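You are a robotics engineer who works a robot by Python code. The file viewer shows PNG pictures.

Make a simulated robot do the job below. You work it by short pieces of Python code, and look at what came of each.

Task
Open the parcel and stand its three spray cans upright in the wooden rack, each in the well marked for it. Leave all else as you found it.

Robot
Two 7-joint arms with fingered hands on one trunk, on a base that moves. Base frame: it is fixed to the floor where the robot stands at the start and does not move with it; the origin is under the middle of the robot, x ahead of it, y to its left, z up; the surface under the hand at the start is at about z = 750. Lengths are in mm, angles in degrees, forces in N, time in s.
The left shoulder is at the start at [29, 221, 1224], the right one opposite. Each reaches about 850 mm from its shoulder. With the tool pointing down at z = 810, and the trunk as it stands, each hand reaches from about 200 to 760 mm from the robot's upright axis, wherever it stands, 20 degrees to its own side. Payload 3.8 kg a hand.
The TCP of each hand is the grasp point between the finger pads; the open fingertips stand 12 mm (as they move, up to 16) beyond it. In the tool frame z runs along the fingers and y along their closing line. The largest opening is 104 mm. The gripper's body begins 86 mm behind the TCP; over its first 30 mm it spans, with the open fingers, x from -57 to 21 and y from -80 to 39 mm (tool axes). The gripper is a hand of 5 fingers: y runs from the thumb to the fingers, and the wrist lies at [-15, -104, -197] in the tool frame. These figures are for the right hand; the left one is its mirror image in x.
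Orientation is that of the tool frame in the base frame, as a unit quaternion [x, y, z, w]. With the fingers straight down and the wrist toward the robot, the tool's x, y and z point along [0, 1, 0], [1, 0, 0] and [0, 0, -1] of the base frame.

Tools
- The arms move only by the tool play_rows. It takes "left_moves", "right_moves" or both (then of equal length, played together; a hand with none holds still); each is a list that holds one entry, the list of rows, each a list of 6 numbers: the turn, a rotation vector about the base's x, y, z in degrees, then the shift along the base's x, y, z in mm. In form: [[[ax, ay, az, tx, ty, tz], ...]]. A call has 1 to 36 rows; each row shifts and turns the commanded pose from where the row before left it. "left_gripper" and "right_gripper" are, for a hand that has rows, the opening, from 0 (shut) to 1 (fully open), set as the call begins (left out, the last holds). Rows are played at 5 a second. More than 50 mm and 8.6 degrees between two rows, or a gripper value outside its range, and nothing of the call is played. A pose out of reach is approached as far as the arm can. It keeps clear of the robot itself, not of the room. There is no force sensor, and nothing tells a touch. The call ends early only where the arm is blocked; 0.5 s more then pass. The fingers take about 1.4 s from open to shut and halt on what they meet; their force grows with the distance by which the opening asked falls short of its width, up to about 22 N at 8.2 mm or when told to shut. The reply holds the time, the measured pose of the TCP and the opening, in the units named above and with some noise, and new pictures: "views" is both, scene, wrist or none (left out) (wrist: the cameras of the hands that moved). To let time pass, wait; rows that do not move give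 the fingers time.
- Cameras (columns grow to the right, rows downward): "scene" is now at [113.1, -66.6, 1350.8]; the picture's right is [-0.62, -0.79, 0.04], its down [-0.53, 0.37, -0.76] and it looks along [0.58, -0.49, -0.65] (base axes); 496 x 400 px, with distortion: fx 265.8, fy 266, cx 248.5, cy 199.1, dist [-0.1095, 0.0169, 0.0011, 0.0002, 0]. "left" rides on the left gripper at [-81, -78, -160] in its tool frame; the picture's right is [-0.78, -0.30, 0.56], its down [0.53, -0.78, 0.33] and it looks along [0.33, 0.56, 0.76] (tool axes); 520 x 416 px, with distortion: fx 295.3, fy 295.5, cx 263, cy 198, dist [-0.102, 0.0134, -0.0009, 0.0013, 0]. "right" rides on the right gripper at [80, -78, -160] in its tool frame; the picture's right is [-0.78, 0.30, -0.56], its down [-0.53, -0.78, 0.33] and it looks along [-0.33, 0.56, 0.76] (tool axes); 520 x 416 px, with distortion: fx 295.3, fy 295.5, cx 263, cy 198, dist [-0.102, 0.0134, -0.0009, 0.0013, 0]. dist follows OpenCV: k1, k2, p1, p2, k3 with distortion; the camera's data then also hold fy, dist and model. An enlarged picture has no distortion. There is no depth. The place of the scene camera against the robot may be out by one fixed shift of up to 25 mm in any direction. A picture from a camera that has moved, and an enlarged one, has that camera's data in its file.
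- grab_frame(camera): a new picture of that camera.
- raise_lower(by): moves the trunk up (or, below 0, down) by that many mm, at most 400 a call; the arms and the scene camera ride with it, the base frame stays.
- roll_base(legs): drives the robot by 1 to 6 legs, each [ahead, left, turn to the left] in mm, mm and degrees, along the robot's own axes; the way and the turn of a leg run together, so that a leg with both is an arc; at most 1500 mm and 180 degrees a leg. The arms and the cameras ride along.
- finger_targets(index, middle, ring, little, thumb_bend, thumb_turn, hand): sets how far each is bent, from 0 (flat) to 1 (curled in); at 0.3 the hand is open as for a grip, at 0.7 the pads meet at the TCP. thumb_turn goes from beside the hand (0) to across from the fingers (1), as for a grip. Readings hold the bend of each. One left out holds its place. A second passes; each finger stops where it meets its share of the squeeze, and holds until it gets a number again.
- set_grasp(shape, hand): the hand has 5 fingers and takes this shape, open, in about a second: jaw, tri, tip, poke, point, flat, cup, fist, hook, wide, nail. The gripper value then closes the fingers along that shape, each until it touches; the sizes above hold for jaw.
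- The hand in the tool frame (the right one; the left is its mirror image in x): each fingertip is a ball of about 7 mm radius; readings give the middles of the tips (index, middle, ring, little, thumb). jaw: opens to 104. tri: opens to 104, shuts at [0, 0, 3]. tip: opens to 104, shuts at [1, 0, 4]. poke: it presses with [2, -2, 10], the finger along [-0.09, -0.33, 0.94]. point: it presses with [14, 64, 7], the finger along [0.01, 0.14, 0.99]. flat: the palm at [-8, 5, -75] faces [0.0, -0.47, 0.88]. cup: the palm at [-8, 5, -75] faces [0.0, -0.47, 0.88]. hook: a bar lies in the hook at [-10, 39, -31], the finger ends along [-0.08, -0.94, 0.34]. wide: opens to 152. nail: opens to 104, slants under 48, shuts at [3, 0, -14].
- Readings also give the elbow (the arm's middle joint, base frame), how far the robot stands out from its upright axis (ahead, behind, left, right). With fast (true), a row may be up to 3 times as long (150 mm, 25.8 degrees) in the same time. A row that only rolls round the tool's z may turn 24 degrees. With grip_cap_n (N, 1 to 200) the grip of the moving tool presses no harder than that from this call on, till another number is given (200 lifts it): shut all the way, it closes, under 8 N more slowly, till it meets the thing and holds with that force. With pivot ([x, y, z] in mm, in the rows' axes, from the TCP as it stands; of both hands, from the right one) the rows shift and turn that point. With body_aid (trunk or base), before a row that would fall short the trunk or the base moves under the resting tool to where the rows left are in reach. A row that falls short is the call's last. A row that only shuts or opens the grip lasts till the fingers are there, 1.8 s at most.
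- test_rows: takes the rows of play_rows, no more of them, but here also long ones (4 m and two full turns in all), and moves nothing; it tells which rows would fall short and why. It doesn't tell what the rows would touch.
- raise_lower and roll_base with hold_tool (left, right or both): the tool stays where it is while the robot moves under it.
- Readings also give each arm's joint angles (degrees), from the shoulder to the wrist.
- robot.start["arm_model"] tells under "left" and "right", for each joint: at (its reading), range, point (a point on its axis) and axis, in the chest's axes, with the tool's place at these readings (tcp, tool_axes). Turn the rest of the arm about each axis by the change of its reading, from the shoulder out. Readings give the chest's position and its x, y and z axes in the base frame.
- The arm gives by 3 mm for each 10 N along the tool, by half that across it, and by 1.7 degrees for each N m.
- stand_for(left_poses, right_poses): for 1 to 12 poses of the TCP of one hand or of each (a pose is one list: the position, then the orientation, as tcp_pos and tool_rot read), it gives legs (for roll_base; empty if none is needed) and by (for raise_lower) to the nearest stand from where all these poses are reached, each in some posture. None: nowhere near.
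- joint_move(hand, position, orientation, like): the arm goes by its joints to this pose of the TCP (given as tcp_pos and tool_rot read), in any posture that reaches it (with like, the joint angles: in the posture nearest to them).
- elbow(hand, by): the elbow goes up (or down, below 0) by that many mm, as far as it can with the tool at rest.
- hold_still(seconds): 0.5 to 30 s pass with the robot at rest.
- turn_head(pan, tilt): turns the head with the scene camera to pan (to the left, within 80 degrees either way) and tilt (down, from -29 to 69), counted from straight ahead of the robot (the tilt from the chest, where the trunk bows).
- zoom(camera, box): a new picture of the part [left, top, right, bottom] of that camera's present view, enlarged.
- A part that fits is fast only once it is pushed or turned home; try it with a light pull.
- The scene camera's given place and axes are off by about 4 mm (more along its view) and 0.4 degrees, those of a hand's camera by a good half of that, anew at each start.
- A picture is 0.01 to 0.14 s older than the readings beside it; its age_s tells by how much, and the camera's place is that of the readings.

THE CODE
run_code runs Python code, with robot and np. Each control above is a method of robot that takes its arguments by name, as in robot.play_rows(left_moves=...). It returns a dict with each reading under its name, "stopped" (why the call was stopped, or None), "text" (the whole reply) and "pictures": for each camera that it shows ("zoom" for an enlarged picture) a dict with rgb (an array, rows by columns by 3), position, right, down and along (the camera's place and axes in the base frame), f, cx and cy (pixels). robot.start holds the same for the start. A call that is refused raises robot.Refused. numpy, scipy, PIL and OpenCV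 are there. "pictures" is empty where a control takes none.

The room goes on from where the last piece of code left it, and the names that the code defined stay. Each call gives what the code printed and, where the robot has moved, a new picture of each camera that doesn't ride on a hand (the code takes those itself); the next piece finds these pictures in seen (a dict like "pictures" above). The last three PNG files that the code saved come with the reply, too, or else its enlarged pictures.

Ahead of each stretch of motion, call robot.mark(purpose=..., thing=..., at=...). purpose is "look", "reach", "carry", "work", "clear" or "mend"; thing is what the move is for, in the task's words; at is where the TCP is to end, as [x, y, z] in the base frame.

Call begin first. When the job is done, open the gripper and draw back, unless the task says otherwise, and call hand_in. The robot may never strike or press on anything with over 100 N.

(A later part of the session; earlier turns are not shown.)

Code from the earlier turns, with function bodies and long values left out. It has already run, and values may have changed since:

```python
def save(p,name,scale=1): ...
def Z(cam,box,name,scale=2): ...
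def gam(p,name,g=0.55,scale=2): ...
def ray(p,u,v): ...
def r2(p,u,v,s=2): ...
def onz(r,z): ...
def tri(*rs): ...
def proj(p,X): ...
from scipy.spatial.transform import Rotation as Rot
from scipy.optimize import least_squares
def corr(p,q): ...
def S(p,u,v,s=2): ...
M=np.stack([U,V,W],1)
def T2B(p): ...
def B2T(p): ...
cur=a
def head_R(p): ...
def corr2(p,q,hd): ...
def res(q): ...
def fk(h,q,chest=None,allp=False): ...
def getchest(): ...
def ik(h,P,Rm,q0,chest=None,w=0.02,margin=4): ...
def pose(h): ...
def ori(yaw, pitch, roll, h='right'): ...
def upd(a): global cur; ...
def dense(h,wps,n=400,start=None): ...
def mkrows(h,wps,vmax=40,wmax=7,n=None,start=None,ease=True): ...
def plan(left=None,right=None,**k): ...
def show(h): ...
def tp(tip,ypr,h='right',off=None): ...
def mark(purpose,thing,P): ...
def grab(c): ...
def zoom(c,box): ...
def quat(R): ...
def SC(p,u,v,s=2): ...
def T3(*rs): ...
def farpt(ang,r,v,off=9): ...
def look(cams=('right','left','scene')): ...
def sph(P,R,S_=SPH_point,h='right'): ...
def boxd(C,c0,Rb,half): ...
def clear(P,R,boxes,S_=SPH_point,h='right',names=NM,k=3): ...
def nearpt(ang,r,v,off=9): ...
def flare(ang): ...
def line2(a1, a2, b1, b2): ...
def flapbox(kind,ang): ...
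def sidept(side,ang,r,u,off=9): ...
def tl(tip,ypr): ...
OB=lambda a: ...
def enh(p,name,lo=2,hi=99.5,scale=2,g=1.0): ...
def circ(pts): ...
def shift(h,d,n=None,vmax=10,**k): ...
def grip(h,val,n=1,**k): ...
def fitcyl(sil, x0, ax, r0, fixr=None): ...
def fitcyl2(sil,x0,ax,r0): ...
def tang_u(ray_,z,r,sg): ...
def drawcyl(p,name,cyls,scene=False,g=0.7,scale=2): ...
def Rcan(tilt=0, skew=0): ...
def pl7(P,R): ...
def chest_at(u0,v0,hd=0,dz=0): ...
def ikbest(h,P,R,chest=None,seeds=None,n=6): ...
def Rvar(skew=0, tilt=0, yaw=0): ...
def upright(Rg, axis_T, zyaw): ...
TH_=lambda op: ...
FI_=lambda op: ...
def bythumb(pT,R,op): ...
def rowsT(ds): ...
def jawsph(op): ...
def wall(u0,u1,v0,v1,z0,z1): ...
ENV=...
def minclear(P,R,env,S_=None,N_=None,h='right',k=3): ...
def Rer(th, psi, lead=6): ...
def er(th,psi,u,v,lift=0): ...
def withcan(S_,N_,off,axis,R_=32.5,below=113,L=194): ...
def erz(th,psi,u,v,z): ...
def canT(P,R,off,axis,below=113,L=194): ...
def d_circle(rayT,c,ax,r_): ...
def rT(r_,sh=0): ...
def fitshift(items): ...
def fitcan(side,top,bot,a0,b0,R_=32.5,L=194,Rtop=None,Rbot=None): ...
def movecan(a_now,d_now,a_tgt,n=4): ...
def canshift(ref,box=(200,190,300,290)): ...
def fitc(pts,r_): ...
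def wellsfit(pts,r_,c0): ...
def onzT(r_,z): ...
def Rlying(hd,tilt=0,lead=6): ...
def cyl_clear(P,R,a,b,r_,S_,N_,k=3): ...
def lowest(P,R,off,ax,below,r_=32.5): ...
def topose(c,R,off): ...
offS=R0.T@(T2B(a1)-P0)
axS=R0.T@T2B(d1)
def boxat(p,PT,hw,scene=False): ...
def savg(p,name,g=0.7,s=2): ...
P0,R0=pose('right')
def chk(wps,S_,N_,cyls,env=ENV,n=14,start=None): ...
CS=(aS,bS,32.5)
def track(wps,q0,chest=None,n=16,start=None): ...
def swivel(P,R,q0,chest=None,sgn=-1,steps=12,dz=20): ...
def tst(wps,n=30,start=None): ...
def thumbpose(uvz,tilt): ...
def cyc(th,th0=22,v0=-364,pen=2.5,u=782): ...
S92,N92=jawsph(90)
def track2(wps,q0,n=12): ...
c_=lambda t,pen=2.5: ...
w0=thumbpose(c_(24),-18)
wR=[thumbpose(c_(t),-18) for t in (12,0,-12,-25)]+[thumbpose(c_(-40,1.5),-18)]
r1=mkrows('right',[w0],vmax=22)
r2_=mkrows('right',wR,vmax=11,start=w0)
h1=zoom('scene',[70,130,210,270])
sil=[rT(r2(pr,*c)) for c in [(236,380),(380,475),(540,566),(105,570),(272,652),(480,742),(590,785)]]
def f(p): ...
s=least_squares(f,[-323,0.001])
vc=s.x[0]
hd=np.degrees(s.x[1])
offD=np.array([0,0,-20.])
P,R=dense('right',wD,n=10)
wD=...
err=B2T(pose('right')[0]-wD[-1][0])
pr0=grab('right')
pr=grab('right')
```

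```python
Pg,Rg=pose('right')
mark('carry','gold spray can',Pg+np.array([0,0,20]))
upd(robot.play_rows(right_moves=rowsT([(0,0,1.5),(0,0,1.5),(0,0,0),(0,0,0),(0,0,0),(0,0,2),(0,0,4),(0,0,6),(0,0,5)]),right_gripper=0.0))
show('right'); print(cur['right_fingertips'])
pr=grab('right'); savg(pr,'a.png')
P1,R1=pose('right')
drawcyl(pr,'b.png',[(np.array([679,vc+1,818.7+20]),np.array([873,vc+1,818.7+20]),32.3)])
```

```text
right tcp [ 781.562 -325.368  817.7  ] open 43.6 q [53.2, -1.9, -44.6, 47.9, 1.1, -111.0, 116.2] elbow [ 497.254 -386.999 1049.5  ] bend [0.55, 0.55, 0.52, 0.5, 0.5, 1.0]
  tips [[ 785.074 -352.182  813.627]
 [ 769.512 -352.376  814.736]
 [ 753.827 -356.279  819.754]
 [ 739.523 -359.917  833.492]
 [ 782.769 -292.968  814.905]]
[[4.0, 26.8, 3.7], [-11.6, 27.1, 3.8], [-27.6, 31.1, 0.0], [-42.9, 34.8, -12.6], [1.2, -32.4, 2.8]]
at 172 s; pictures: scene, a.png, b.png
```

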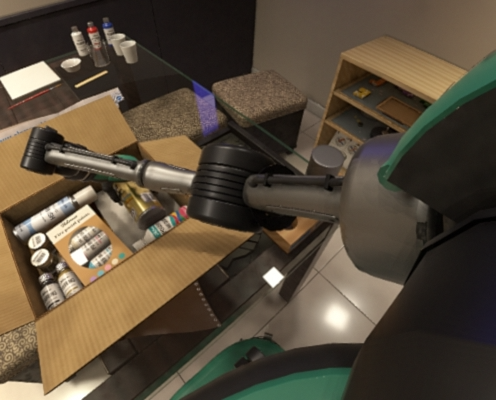

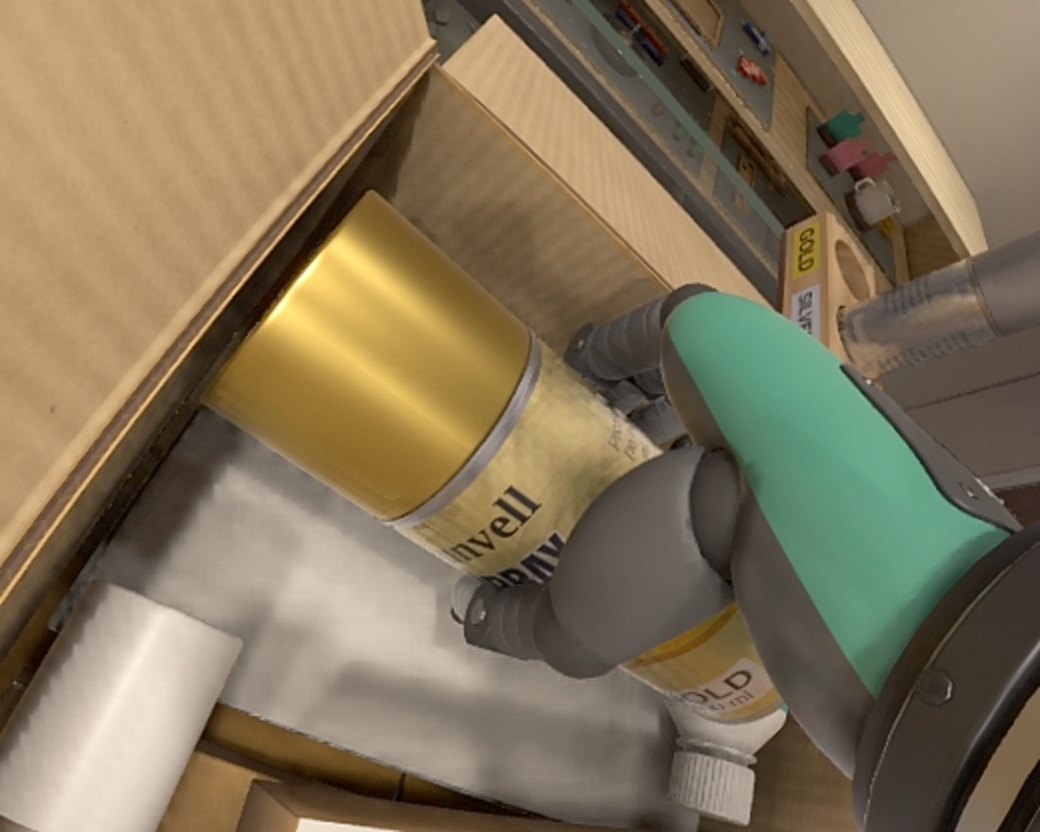

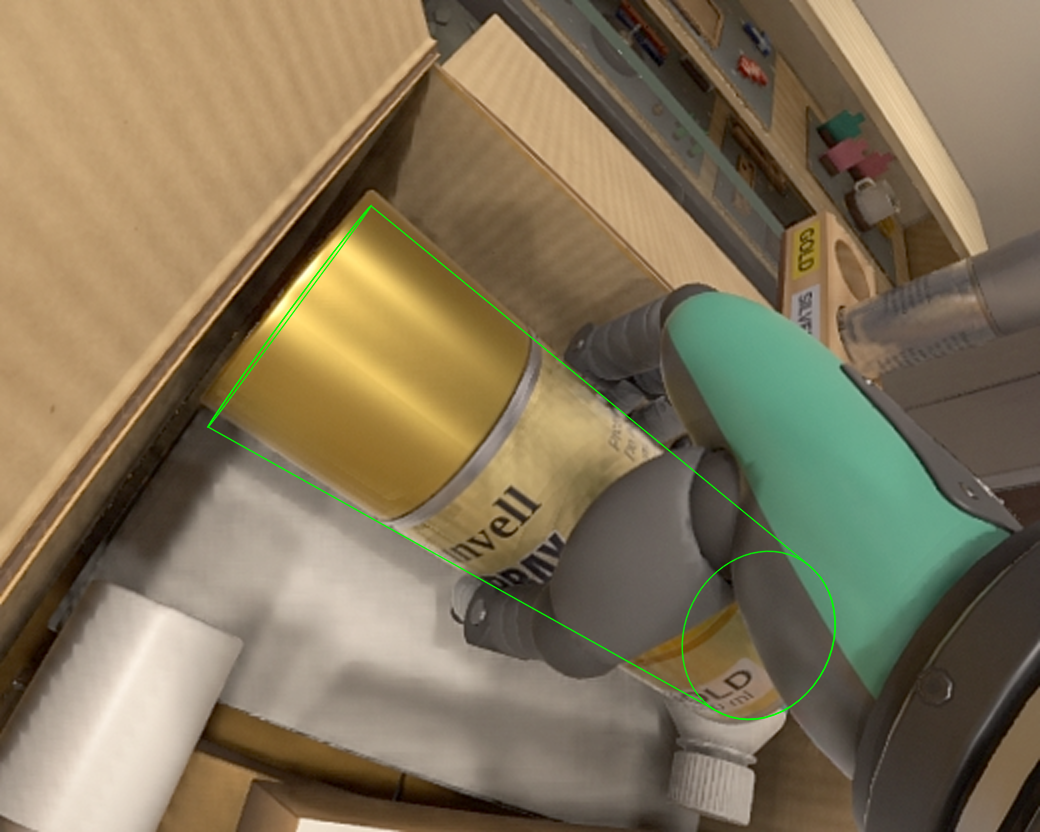

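```python
Rwell=R0.copy()   # tool orientation with which the silver can stood upright
print(B2T(Rwell@axS))
Rwell=Rot.align_vectors([[0,0,1.]],[Rwell@axS])[0].as_matrix()@Rwell
def footpose(f,R): return (T2B(f)-R@offS,R)
def segd(a,b,c,d):
    t=np.linspace(0,1,25)[:,None]; A=a+t*(b-a); B=c+t*(d-c); return np.linalg.norm(A[:,None]-B[None],axis=2).min()
def canchk(wps,off_,ax_,L=194,r_=32.5,others=(),n=16,S_=None,N_=None,start=None):
    P,R=dense('right',wps,n=n,start=start)
    for p,r in zip(P,R):
        r=r.as_matrix(); a_=B2T(p+r@off_); d_=B2T(r@ax_); e1=np.cross(d_,[.3,.5,.8]); e1/=np.linalg.norm(e1); e2=np.cross(d_,e1)
        t=np.linspace(0,2*np.pi,16)[:,None]; ring=r_*(np.cos(t)*e1+np.sin(t)*e2); pts=np.vstack([a_+d_*s+ring for s in np.linspace(0,L,7)])
        o=sorted((boxd(pts,*b_).min(),k) for k,b_ in ENV.items())[0]
        oc=[round(float(np.min(np.maximum(np.hypot(pts[:,0]-c[0][0],pts[:,1]-c[0][1])-c[2],pts[:,2]-c[1][2])))) for c in others]
        print(np.round(B2T(p)),'foot',np.round(a_),'can',o[1],round(o[0]),oc,'| hand',minclear(p,r,ENV,S_,N_,k=1),[cyl_clear(p,r,*c,S_,N_,k=1) for c in others])
wC=[(T2B((777,-325,875)),Rer(8,3,5)),(T2B((765,-335,975)),Rer(35,10,5)),(T2B((745,-435,1055)),Rer(65,25,5)),(T2B((680,-600,1070)),Rer(86,45,5)),(T2B((565,-730,1030)),Rwell),footpose((506,-723,880),Rwell),footpose((506,-721,812),Rwell)]
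S44,N44=jawsph(50)
canchk(wC,offS,axS,others=[CS],n=22,S_=S44,N_=N44)
kw=plan(right=wC); print(len(kw['right_moves'][0])); print(robot.test_rows(**kw)['text'])
print(tst(wC+[footpose((506,-721,757),Rwell),(footpose((506,-721,757),Rwell)[0]+Rwell@np.array([0,0,-70.])+[0,0,12],Rwell)],n=36))
```

```text
[-0.005  0.001  1.   ]
[ 782. -325.  818.] foot [ 677. -324.  828.] can wF 11 [290] | hand wR/i3:22 ['l3:314']
[ 778. -325.  863.] foot [ 673. -324.  863.] can wF 15 [288] | hand wR/m1:27 ['l3:308']
[ 775. -326.  897.] foot [ 670. -326.  885.] can wR 41 [285] | hand wR/m0:39 ['l5:300']
[ 772. -328.  926.] foot [ 670. -329.  901.] can wR 45 [282] | hand wR/r0:55 ['l5:292']
[ 769. -331.  951.] foot [ 671. -332.  913.] can wR 50 [279] | hand wR/r0:72 ['l5:284']
[ 765. -335.  974.] foot [ 673. -336.  924.] can wR 56 [276] | hand R/r0:88 ['l5:276']
[ 761. -344.  996.] foot [ 675. -347.  935.] can wR 60 [267] | hand R/l0:103 ['l5:264']
[ 758. -364. 1017.] foot [ 679. -368.  947.] can R 66 [252] | hand R/l0:118 ['l5:247']
[ 754. -390. 1036.] foot [ 684. -395.  957.] can R 75 [233] | hand R/l0:135 ['l5:227']
[ 749. -419. 1050.] foot [ 689. -423.  964.] can R 87 [213] | hand R/l0:152 ['l5:206']
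[ 741. -449. 1058.] foot [ 691. -454.  965.] can R 98 [192] | hand R/l0:165 ['edge179']
[ 729. -488. 1063.] foot [ 688. -495.  966.] can R 113 [163] | hand near/wrist177 ['heel144']
[ 713. -532. 1067.] foot [ 681. -540.  967.] can R 129 [133] | hand near/wrist192 ['heel112']
[ 694. -575. 1069.] foot [ 672. -583.  967.] can R 143 [108] | hand R/l0:210 ['heel92']
[ 672. -612. 1070.] foot [ 657. -620.  966.] can R 153 [87] | hand R/l0:226 ['wrist85']
[ 646. -650. 1065.] foot [ 632. -661.  961.] can R 169 [65] | hand rack/edge221 ['heel94']
[ 616. -688. 1055.] foot [ 604. -701.  951.] can rack 154 [55] | hand rack/edge211 ['t1:109']
[ 587. -717. 1042.] foot [ 575. -732.  938.] can rack 139 [58] | hand rack/edge201 ['t0:97']
[ 558. -730. 1026.] foot [ 548. -747.  923.] can rack 124 [59] | hand rack/l0:181 ['t0:82']
[ 522. -712.  998.] foot [ 512. -728.  895.] can rack 96 [33] | hand rack/l0:152 ['t0:47']
[ 516. -705.  962.] foot [ 506. -722.  858.] can rack 59 [27] | hand rack/l0:116 ['t0:19']
[ 516. -704.  915.] foot [ 506. -721.  812.] can rack 13 [26] | hand rack/l0:69 ['t0:16']
24
every row is in reach
right fingertips at the last pose, as now bent (base frame): [[274.0, -852.0, 921.0], [272.0, -853.0, 905.0], [269.0, -861.0, 889.0], [261.0, -873.0, 876.0], [236.0, -807.0, 916.0]]
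every row is in reach
at 172 s; pictures: scene
```

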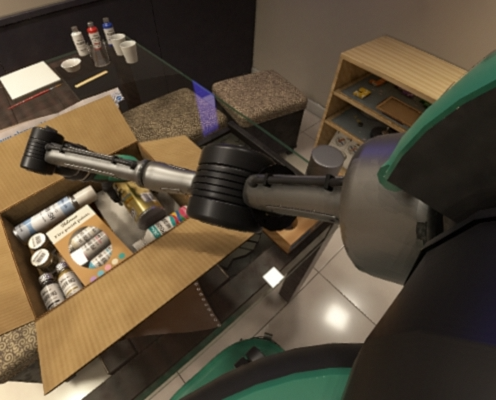

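```python
def armchk(wps,q0,cyls,n=18,start=None,chest=None):
    P,R=dense('right',wps,n=n,start=start); q=np.array(q0,float); worst=1e9
    for p,r in zip(P,R):
        q,e1,e2=ik('right',p,r.as_matrix(),q,chest,margin=0.5); pts=fk('right',q,chest,True)[2]@M
        dd=[round(segd(pts[3],pts[5],c[0],c[1])-c[2]) for c in cyls]; worst=min(worst,min(dd))
        print(np.round(B2T(p)),np.round(q),round(e1,1),'elbow',np.round(pts[3]),'wrist',np.round(pts[5]),dd)
    return worst
wC[-1]=footpose((506,-722,822),Rwell)
worst=armchk(wC,cur['right_joint angles'],[CS]); print(worst)
if worst>70:
    mark('carry','gold spray can',wC[-1][0])
    upd(robot.play_rows(**plan(right=wC,vmax=34,wmax=6))); show('right'); print(cur['right_fingertips'])
    ps=grab('scene'); ph=grab('right')
    g1=zoom('scene',boxat(ps,(506,-680,830),50,True)); g2=zoom('right',boxat(ph,(506,-700,800),110))
    savg(g1,'a.png'); savg(g2,'b.png'); savg(ph,'c.png')
```

```text
[ 782. -325.  818.] [  54.   -2.  -45.   47.    1. -110.  116.] 0.0 elbow [ 498. -383. 1052.] wrist [ 783. -221. 1016.] [235]
[ 777. -325.  871.] [  62.   13.  -66.   69.   29. -114.  132.] 0.0 elbow [ 514. -457. 1080.] wrist [ 753. -230. 1072.] [184]
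[ 774. -327.  910.] [  64.   22.  -69.   84.   33. -114.  140.] 0.0 elbow [ 512. -497. 1094.] wrist [ 718. -240. 1109.] [163]
[ 770. -330.  943.] [  63.   27.  -68.   96.   30. -114.  145.] 0.0 elbow [ 502. -524. 1095.] wrist [ 684. -252. 1134.] [147]
[ 766. -334.  971.] [  62.   32.  -67.  106.   26. -113.  150.] 0.0 elbow [ 491. -548. 1097.] wrist [ 650. -264. 1149.] [136]
[ 761. -346.  998.] [  61.   40.  -65.  116.   23. -108.  152.] 0.0 elbow [ 472. -580. 1102.] wrist [ 617. -290. 1160.] [130]
[ 757. -372. 1024.] [  58.   50.  -63.  125.   20. -100.  154.] 0.0 elbow [ 440. -621. 1113.] wrist [ 589. -332. 1166.] [143]
[ 751. -406. 1045.] [ 54.  63. -61. 132.  18. -87. 157.] 0.0 elbow [ 393. -662. 1136.] wrist [ 563. -382. 1163.] [175]
[ 743. -441. 1056.] [ 50.  77. -61. 136.  12. -71. 165.] 0.0 elbow [ 338. -693. 1173.] wrist [ 540. -434. 1149.] [198]
[ 729. -488. 1063.] [ 111.   94. -126.  137.    3.  -49.  171.] 0.1 elbow [ 270. -708. 1209.] wrist [ 518. -504. 1133.] [185]
[ 709. -541. 1068.] [ 110.  110. -126.  132.   -6.  -25.  170.] 0.0 elbow [ 195. -698. 1187.] wrist [ 494. -581. 1114.] [138]
[ 685. -592. 1070.] [ 118.  122. -131.  124.  -10.   -2.  167.] 0.0 elbow [ 148. -675. 1153.] wrist [ 471. -654. 1092.] [114]
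[ 655. -637. 1067.] [ 116.  126. -126.  116.  -11.   15.  166.] 0.0 elbow [ 128. -665. 1152.] wrist [ 446. -715. 1084.] [135]
[ 620. -684. 1056.] [ 115.  128. -124.  106.  -11.   31.  164.] 0.0 elbow [ 118. -659. 1151.] wrist [ 416. -775. 1072.] [176]
[ 584. -720. 1040.] [ 116.  129. -124.   96.  -11.   45.  161.] 0.0 elbow [ 118. -658. 1147.] wrist [ 387. -824. 1056.] [218]
[ 546. -726. 1018.] [ 116.  132. -126.   92.  -12.   53.  157.] 0.0 elbow [ 106. -649. 1141.] wrist [ 353. -838. 1035.] [239]
[ 516. -706.  979.] [ 117.  137. -131.   94.  -13.   54.  152.] 0.0 elbow [  88. -630. 1128.] wrist [ 323. -819.  996.] [233]
[ 516. -705.  925.] [ 126.  137. -140.   85.  -14.   57.  146.] 0.0 elbow [ 105. -628. 1100.] wrist [ 323. -818.  942.] [229]
114
right tcp [ 514.931 -705.242  926.2  ] open 42.4 q [-25.0, 20.3, 58.2, 86.5, 118.1, -75.5, -7.0] elbow [ 148.624 -539.073  984.4  ] bend [0.57, 0.56, 0.53, 0.52, 0.5, 1.0]
  tips [[ 538.682 -713.536  932.465]
 [ 538.291 -715.921  914.596]
 [ 538.144 -724.904  899.175]
 [ 532.863 -739.858  886.344]
 [ 488.445 -686.869  924.993]]
[[6.9, 24.6, 4.4], [-11.1, 25.4, 5.1], [-27.6, 29.9, 0.0], [-42.8, 33.2, -13.2], [-0.7, -32.2, 1.8]]
at 178 s; pictures: scene, a.png, b.png, c.png
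```

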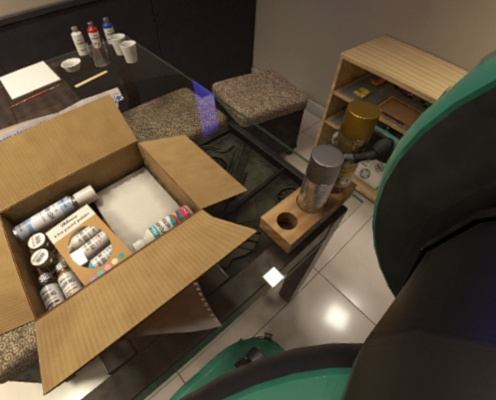

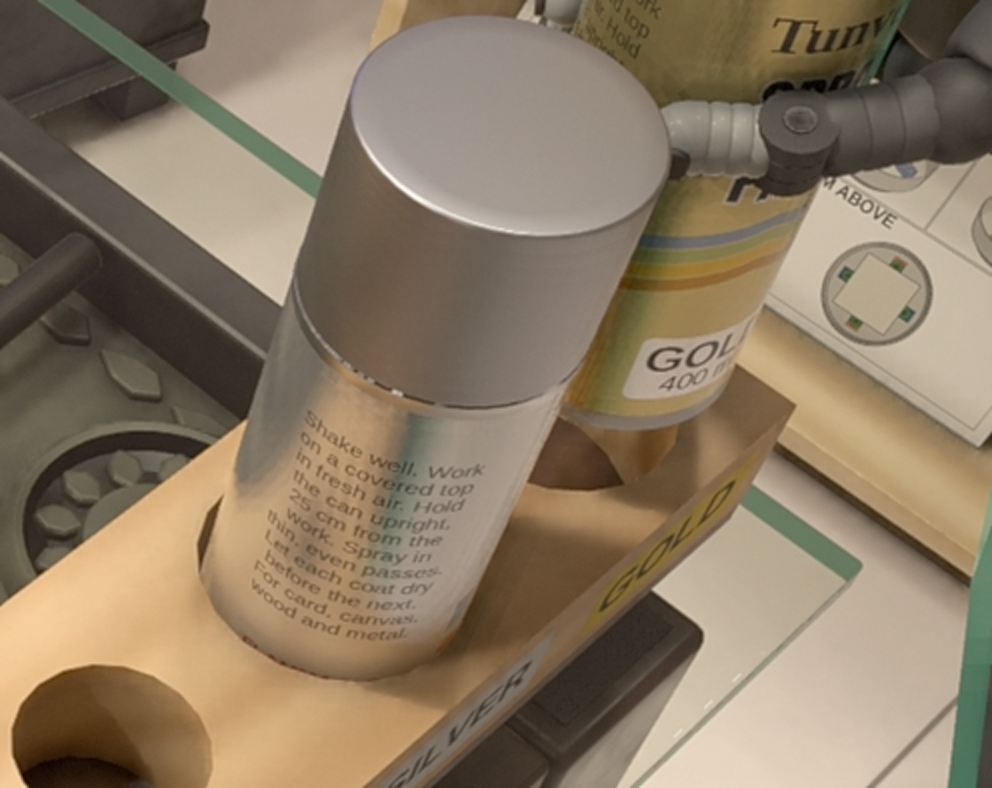

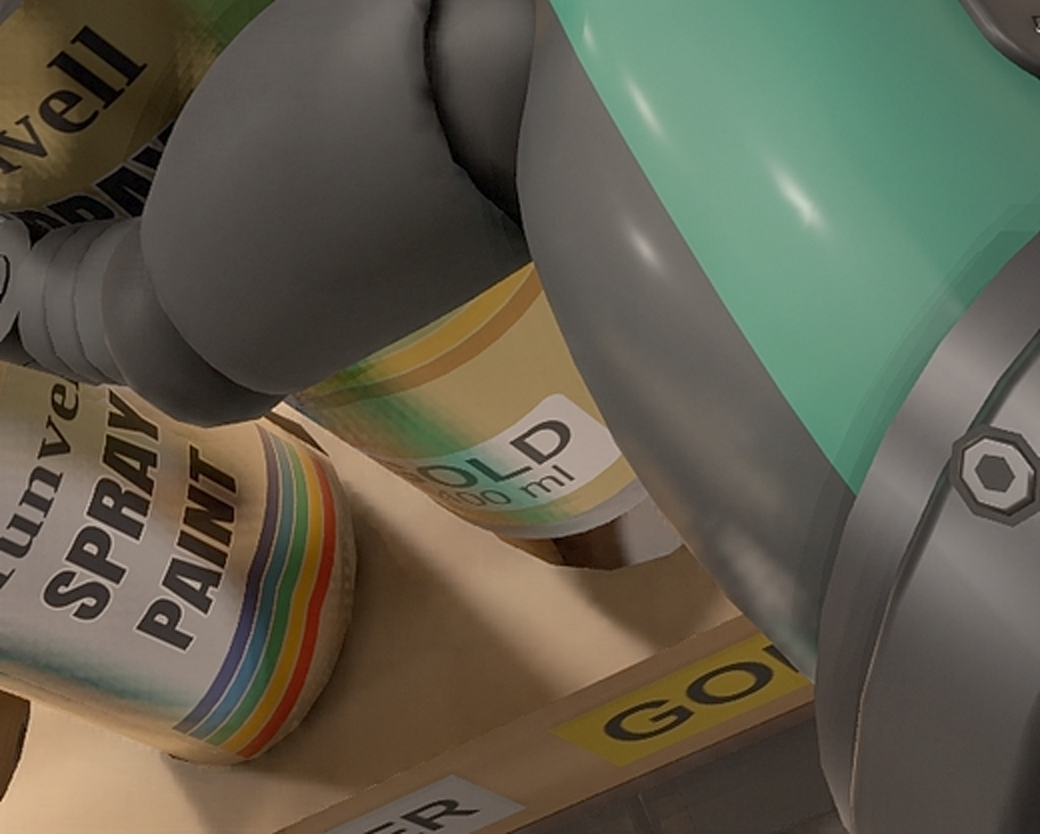

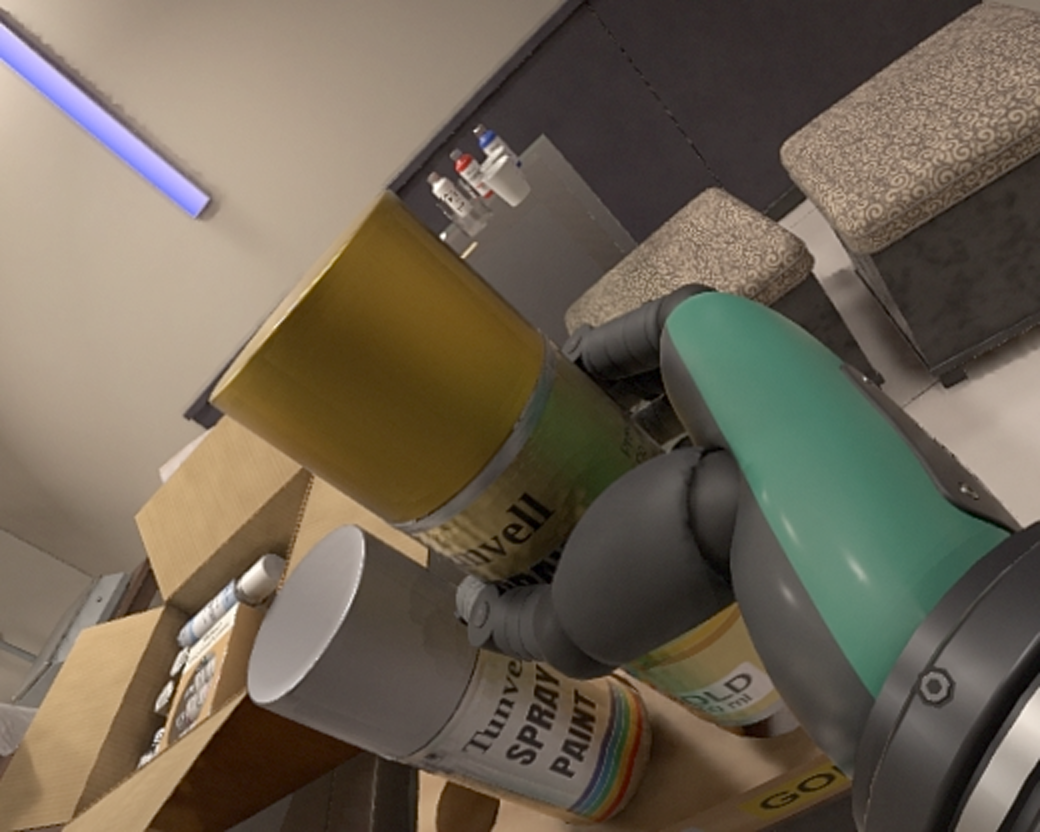

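```python
g3=zoom('scene',boxat(ps,(506,-690,800),42,True)); g4=zoom('scene',boxat(ps,(506,-722,975),42,True)); g5=zoom('right',boxat(ph,(495,-722,805),50))
savg(g3,'a.png'); savg(g4,'b.png'); savg(g5,'c.png',g=0.6)
```

```text
at 178 s; pictures: a.png, b.png, c.png
```

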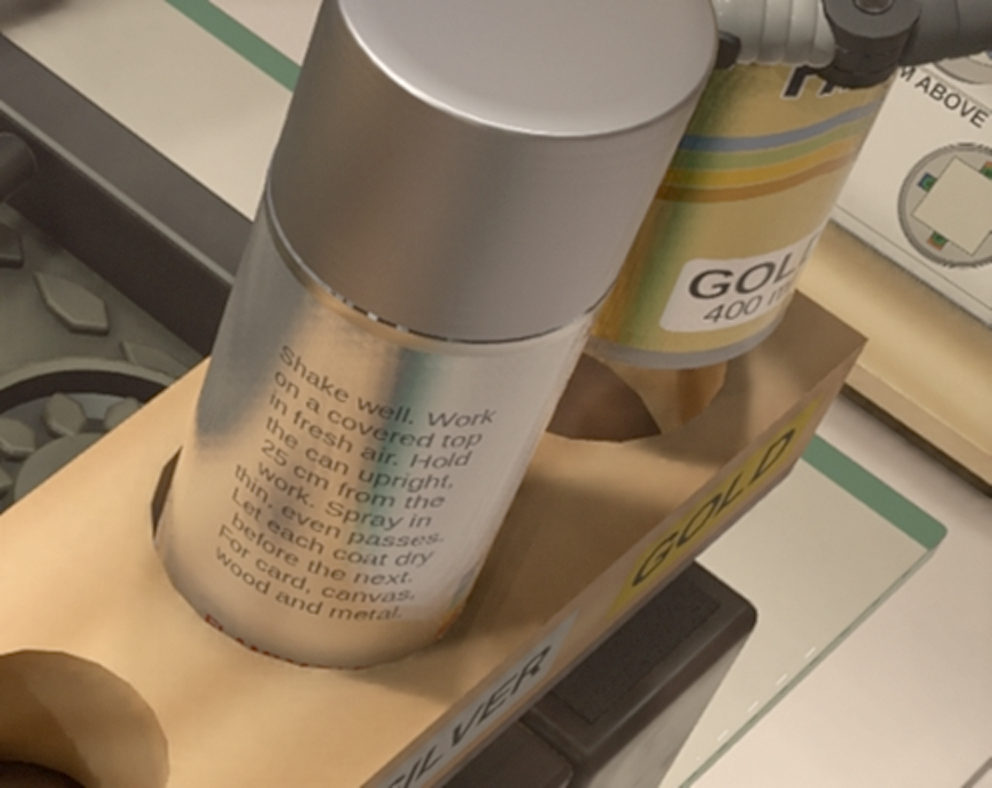

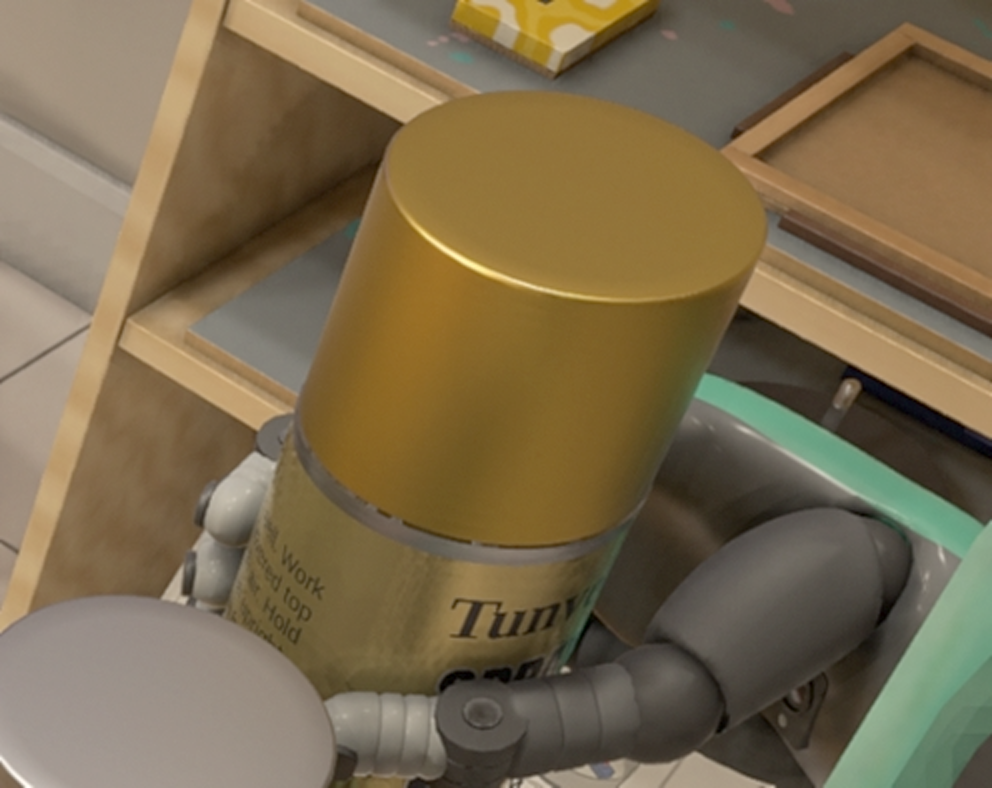

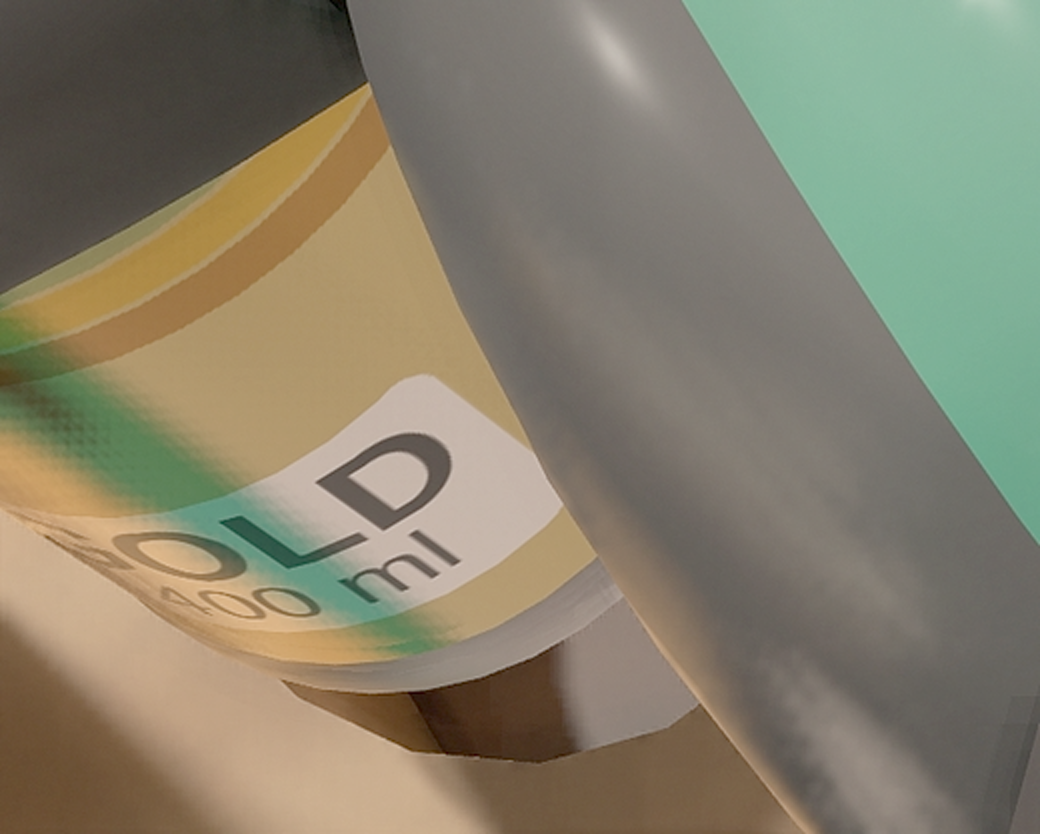

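```python
itS=[(SC(g3,*c),'G') for c in [(550,433),(612,441),(672,432),(714,401),(725,368)]]+[(SC(g3,*c),'S') for c in [(180,447),(155,492),(154,540),(200,615),(275,660),(360,668),(435,640)]]+[(SC(g3,*c),'V') for c in [(30,650),(85,657),(135,685),(162,735)]]
itH=[(r2(g5,*c),'G') for c in [(283,682),(320,712),(412,752),(538,763),(662,730),(697,707)]]+[(r2(g2,*c),'S') for c in [(168,755),(230,766)]]
shS,eS=fitshift(itS); shH,eH=fitshift(itH)
print(shS,eS);print(shH,eH)
side=[rT(SC(g3,*c),shS) for c in [(895,75),(835,210),(785,305)]]+[rT(SC(g4,*c),shS) for c in [(372,200),(297,410),(235,590),(750,280),(650,490),(595,610)]]+[rT(r2(g5,*c),shH) for c in [(10,515),(130,597)]]+[rT(r2(ph,*c),shH) for c in [(400,197),(545,340),(225,412),(385,520)]]
top=[rT(r2(ph,*c),shH) for c in [(211,398),(388,190)]]+[rT(SC(g4,*c),shS) for c in [(386,160),(420,113),(520,91),(620,105),(710,148),(765,215)]]
bot=[rT(SC(g3,*c),shS) for c in [(590,354),(640,367),(700,367),(745,352),(775,325)]]+[rT(r2(g5,*c),shH) for c in [(285,680),(380,694),(470,681),(560,643),(620,598)]]
P1,R1=pose('right'); am=B2T(P1+R1@offS); bm=am+194*B2T(R1@axS); print(am,B2T(R1@axS))
a1,d1,e=fitcan(side,top,bot,am,bm,R_=32.2,Rtop=31.3,Rbot=32.2)
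print(a1,d1,np.degrees(np.arccos(d1[2])),e)
offG=R1.T@(T2B(a1)-P1); axG=R1.T@T2B(d1); print(offG,axG)
```

```text
[-1.944  4.758  1.965] [ 0.3  0.1  0.6  0.4 -0.6  0.2  0.   0.1 -0.   0.3 -0.   0.   0.2  0.5
  0.8 -0.3 -0.3  0.7  0.3]
[ 1.392 -0.579 -0.162] [-0.2  0.1  0.1  0.   0.1 -0.1  0.1 -0.1  0.2 -0.1 -0. ]
[ 504.743 -721.56   822.707] [ 0.003 -0.002  1.   ]
[ 500.349 -722.57   825.245] [0.029 0.004 1.   ] 1.6986003509736083 [-0.6  0.2 -0.5 -0.4 -0.2 -0.4 -0.   0.1  0.5 -0.7 -0.5  0.  -0.7 -0.2
 -0.3  1.2  1.4  0.7  0.5  0.  -0.  -0.3  0.2  0.7  0.7  0.6  0.4 -0.2
 -0.3 -0.1  0.   0.2  0.2]
[-103.229   -3.968   -5.721] [ 0.989  0.03  -0.144]
at 178 s; pictures: none, as the robot has not moved
```

```python
w=movecan(a1,d1,(505.8,-721,803.5))
mark('carry','gold spray can',w[0])
upd(robot.play_rows(**plan(right=[w],n=4))); show('right'); print(B2T(pose('right')[0]-w[0]))
ps=grab('scene'); ph=grab('right')
g3=zoom('scene',boxat(ps,(506,-690,800),42,True)); g5=zoom('right',boxat(ph,(500,-705,800),70)); g4=zoom('scene',boxat(ps,(506,-722,955),42,True))
savg(g3,'a.png'); savg(g5,'b.png',g=0.6); savg(g4,'c.png')
```

```text
right tcp [ 518.083 -702.443  905.4  ] open 42.4 q [-22.8, 20.0, 56.5, 81.9, 118.8, -76.4, -11.9] elbow [ 158.6   -535.791  978.3  ] bend [0.57, 0.56, 0.53, 0.52, 0.5, 1.0]
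  tips [[ 541.684 -710.646  912.315]
 [ 541.781 -713.065  894.446]
 [ 542.077 -722.076  879.044]
 [ 537.19  -737.071  866.105]
 [ 491.578 -684.161  903.449]]
[0.673 1.64  0.491]
at 179 s; pictures: scene, a.png, b.png, c.png
```

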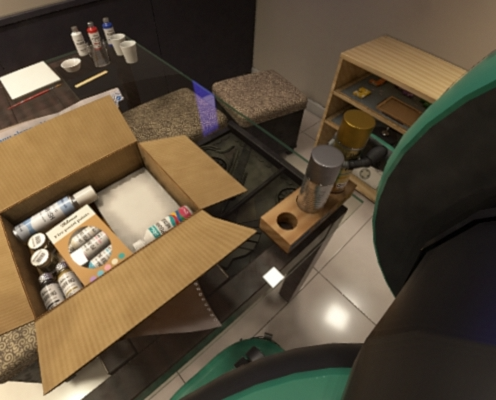

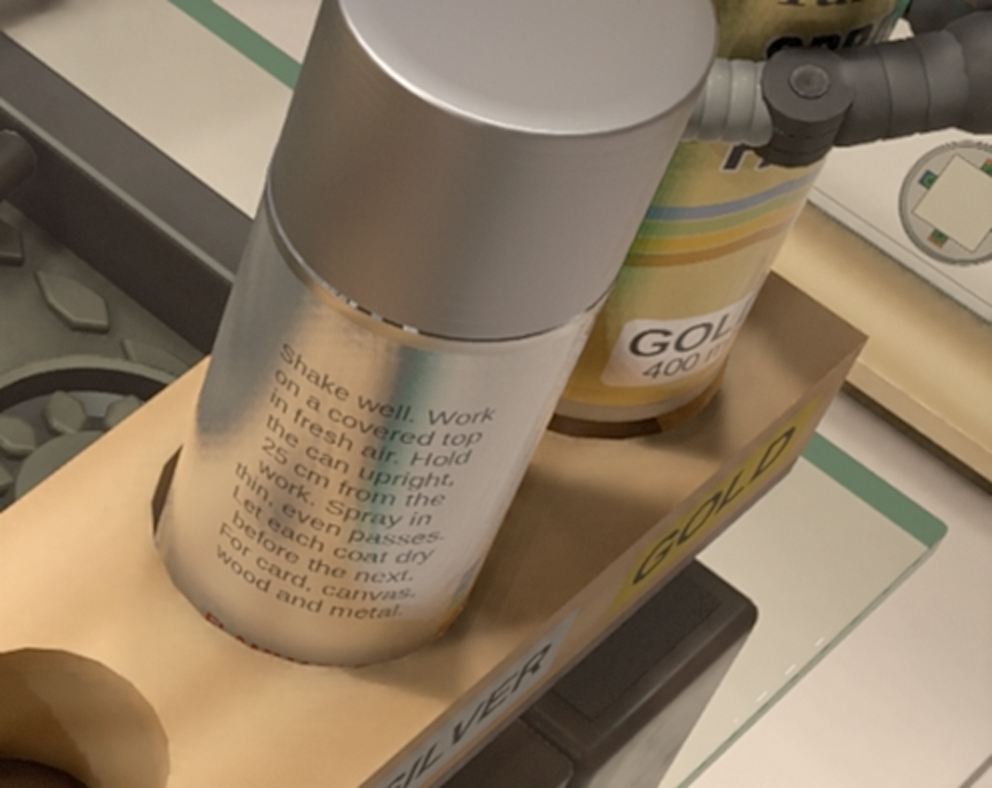

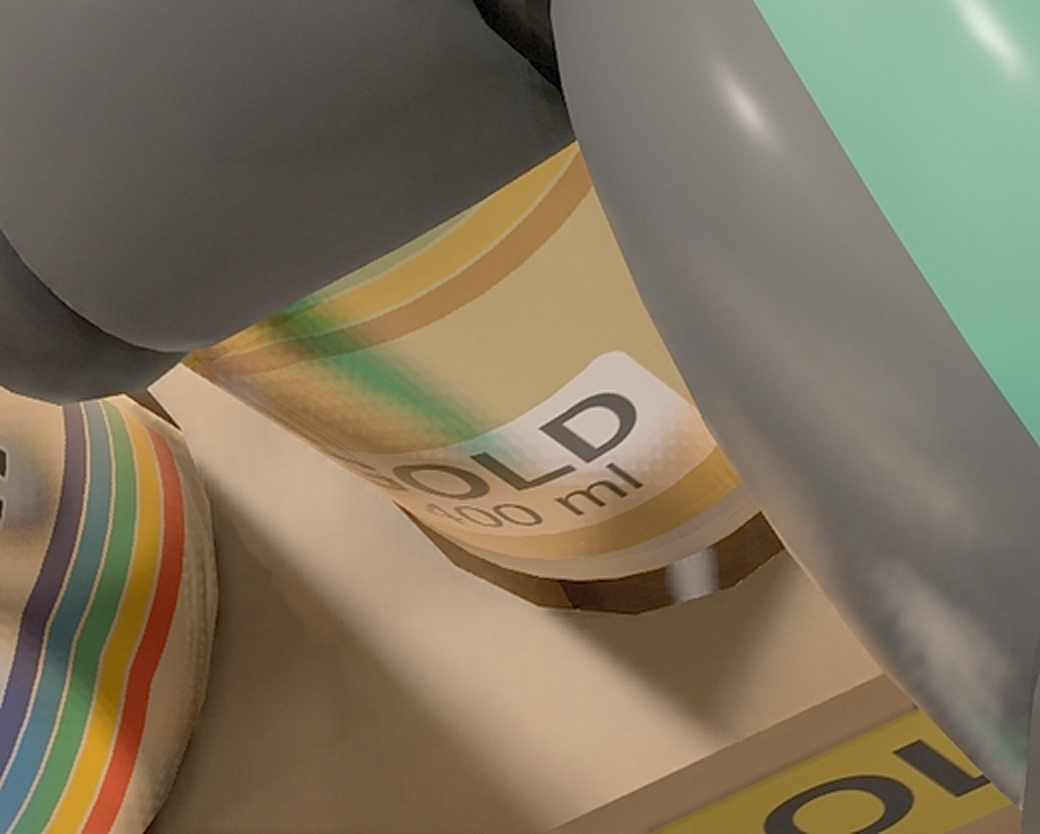

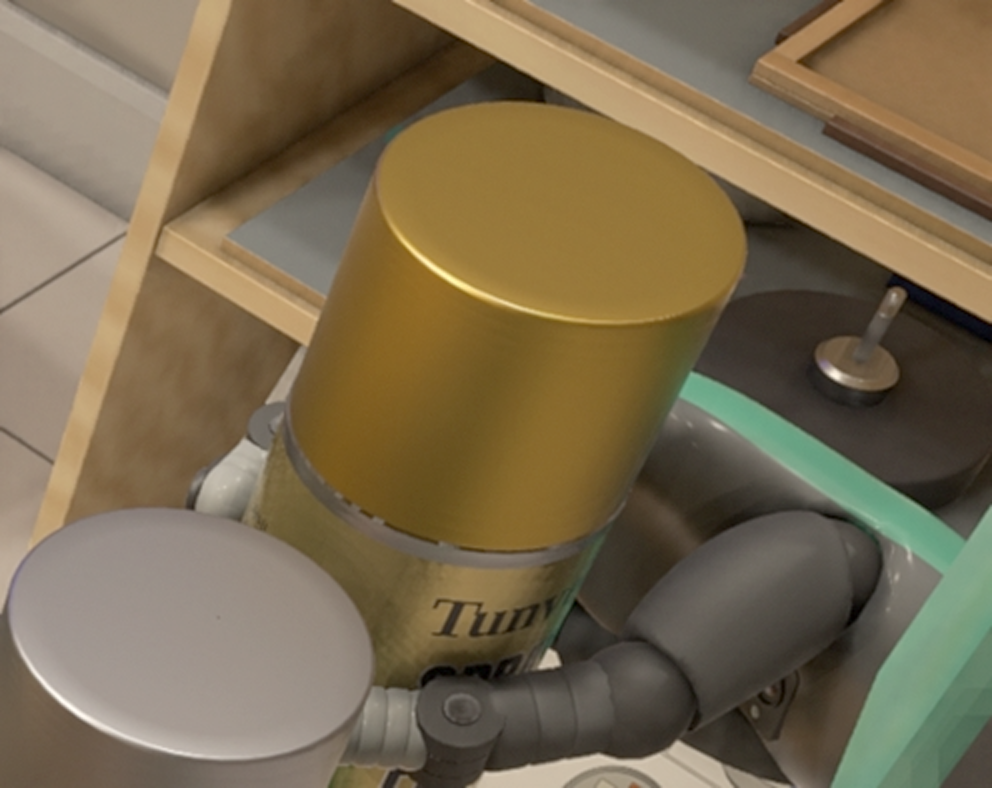

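```python
itS=[(SC(g3,*c),'G') for c in [(550,430),(612,438),(672,429),(712,400),(725,370)]]+[(SC(g3,*c),'S') for c in [(180,445),(155,490),(154,538),(200,613),(275,657),(360,666),(435,638)]]+[(SC(g3,*c),'V') for c in [(30,648),(85,655),(135,683),(162,733)]]
itH=[(r2(g5,*c),'G') for c in [(395,500),(455,566),(540,606),(635,614),(730,587),(783,548)]]+[(r2(g5,*c),'S') for c in [(150,393),(180,428),(210,510),(218,600),(206,700),(150,830)]]
shS,eS=fitshift(itS); shH,eH=fitshift(itH)
print(shS,eS);print(shH,eH)
side=[rT(SC(g3,*c),shS) for c in [(830,150),(775,262),(735,345)]]+[rT(SC(g4,*c),shS) for c in [(362,210),(288,410),(250,510),(728,300),(625,500),(560,635)]]+[rT(r2(g5,*c),shH) for c in [(195,372),(370,480)]]+[rT(r2(ph,*c),shH) for c in [(400,197),(545,340),(225,412),(385,520)]]
top=[rT(r2(ph,*c),shH) for c in [(211,398),(388,190)]]+[rT(SC(g4,*c),shS) for c in [(376,172),(410,124),(510,101),(610,118),(700,165),(746,235)]]
bot=[rT(SC(g3,*c),shS) for c in [(556,416),(610,423),(660,415),(695,398),(717,372)]]+[rT(r2(g5,*c),shH) for c in [(425,530),(480,563),(560,580),(630,576),(700,552),(760,511)]]
P1,R1=pose('right'); am=B2T(P1+R1@offG); bm=am+194*B2T(R1@axG); print(am,B2T(R1@axG))
a1,d1,e=fitcan(side,top,bot,am,bm,R_=32.2,Rtop=31.3,Rbot=32.2)
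print(a1,d1,np.degrees(np.arccos(d1[2])),e)
dl=np.array([506,-721])-a1[:2]; print(dl)
if np.linalg.norm(dl)<2.5:
    Pb,Rb=pose('right'); mark('carry','gold spray can',Pb+np.array([0,0,-46]))
    upd(robot.play_rows(right_moves=rowsT([(dl[0]*.7,dl[1]*.7,-1.5),(dl[0]*.3,dl[1]*.3,-1.5),(0,0,-2),(0,0,-2),(0,0,-2),(0,0,-2)])))
    show('right'); print(B2T(pose('right')[0]-Pb))
    g3=zoom('scene',boxat(ps,(506,-690,800),42,True)); g5=zoom('right',boxat(ph,(500,-705,800),70))
    savg(g3,'a.png'); savg(g5,'b.png',g=0.6)
```

```text
[-1.6    4.011  0.474] [ 0.2 -0.   0.5  0.3 -0.4  0.2  0.   0.1  0.   0.2  0.1  0.1  0.1  0.4
  0.8 -0.3 -0.2  0.6  0.1]
[-0.598 -1.093  1.28 ] [ 0.1  0.3  0.1  0.   0.1 -0.2  0.2  0.3  0.  -0.1  0.1 -0.  -0.1 -0.2
  0.2]
[ 506.268 -720.003  804.124] [0.003 0.006 1.   ]
[ 505.821 -720.642  803.863] [0.003 0.004 1.   ] 0.3050577783214589 [-0.6 -0.2  0.2 -0.4 -0.6 -0.6 -0.1 -0.2  0.5 -0.6 -1.2  0.2 -0.4 -0.1
 -0.2  2.3  2.6  1.   0.3 -0.2 -0.3 -0.1  0.1  1.3  1.   0.5  0.2 -0.4
  0.1 -0.  -0.3 -0.2  0.   0.1]
[ 0.179 -0.358]
right tcp [ 517.442 -703.939  893.8  ] open 42.4 q [-21.8, 20.1, 55.9, 79.2, 118.6, -77.0, -13.9] elbow [ 163.569 -536.064  975.3  ] bend [0.57, 0.56, 0.53, 0.52, 0.5, 1.0]
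  tips [[ 541.002 -712.261  900.712]
 [ 540.862 -715.322  884.264]
 [ 540.152 -723.054  868.414]
 [ 536.671 -737.896  855.856]
 [ 491.02  -685.534  891.869]]
[ -0.642  -1.496 -11.6  ]
at 181 s; pictures: scene, a.png, b.png
```

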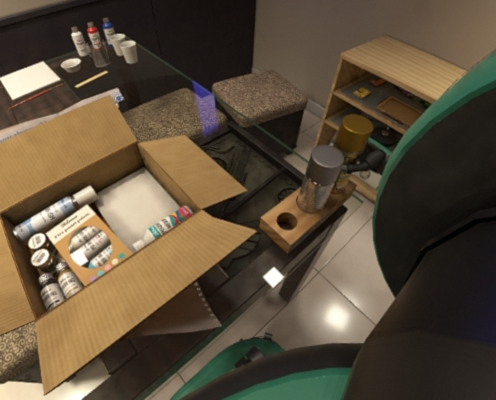

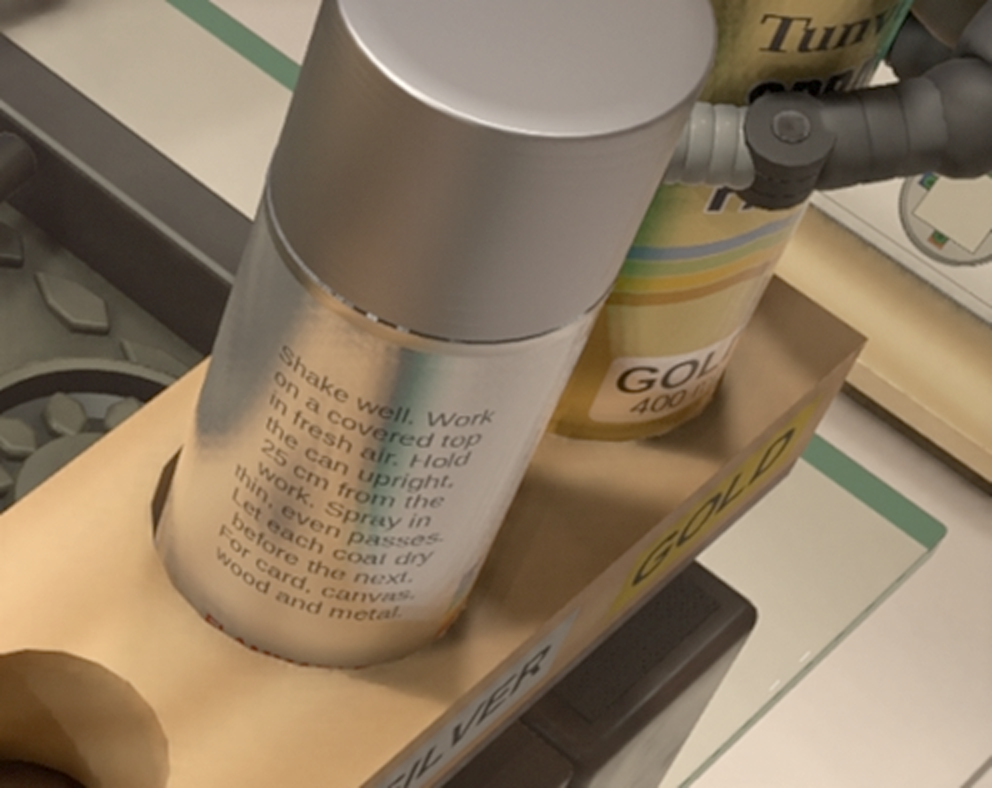

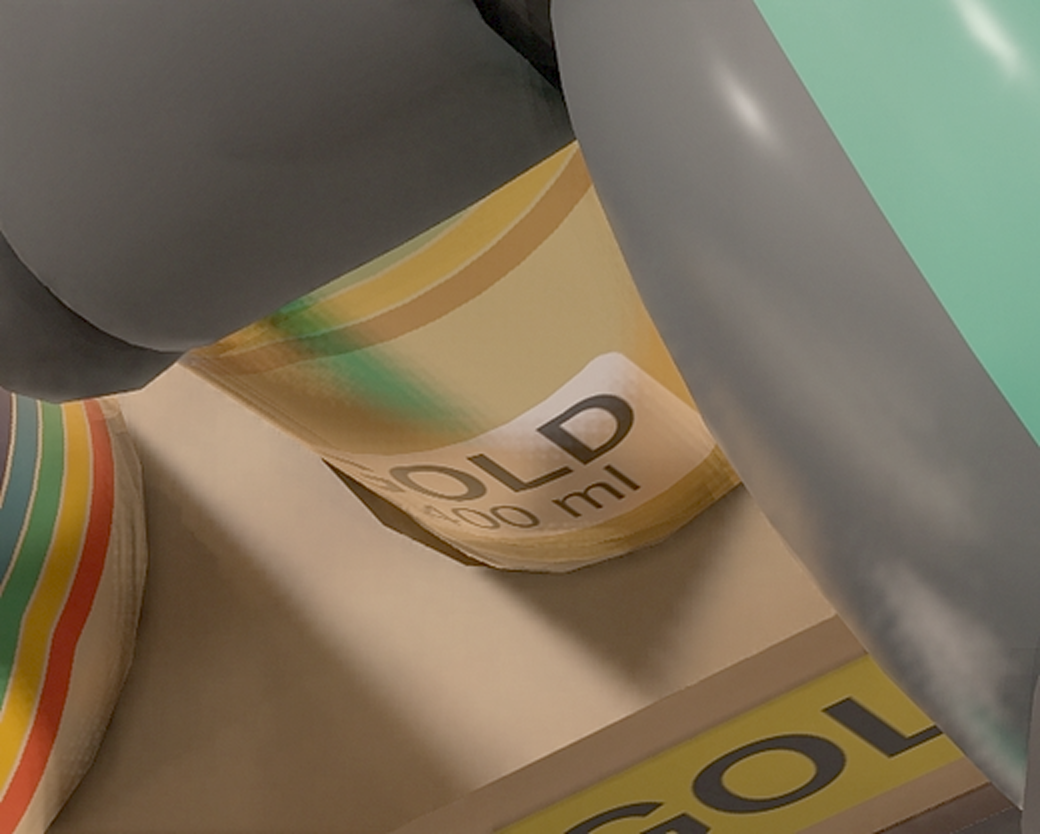

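```python
Pb,Rb=pose('right')
upd(robot.play_rows(right_moves=rowsT([(0.3,0.5,-4),(0.1,0.3,-5),(0,0,-6),(0,0,-6),(0,0,-5),(0,0,-4),(0,0,-2.5),(0,0,-1.5)])))
show('right'); print(B2T(pose('right')[0]-Pb))
ps=grab('scene'); ph=grab('right')
g3=zoom('scene',boxat(ps,(506,-680,850),62,True)); savg(g3,'a.png'); savg(ph,'b.png')
h2=zoom('scene',[0,140,200,330]); savg(h2,'c.png')
```

```text
right tcp [ 518.876 -702.589  859.8  ] open 42.4 q [-18.9, 20.3, 54.3, 72.1, 117.9, -78.5, -19.3] elbow [ 176.501 -542.131  972.7  ] bend [0.57, 0.56, 0.53, 0.52, 0.5, 1.0]
  tips [[ 542.457 -710.861  866.702]
 [ 542.298 -713.968  850.263]
 [ 541.576 -721.745  834.436]
 [ 538.097 -736.627  821.924]
 [ 492.427 -684.224  857.854]]
[  1.434   1.35  -34.   ]
at 183 s; pictures: scene, a.png, b.png, c.png
```

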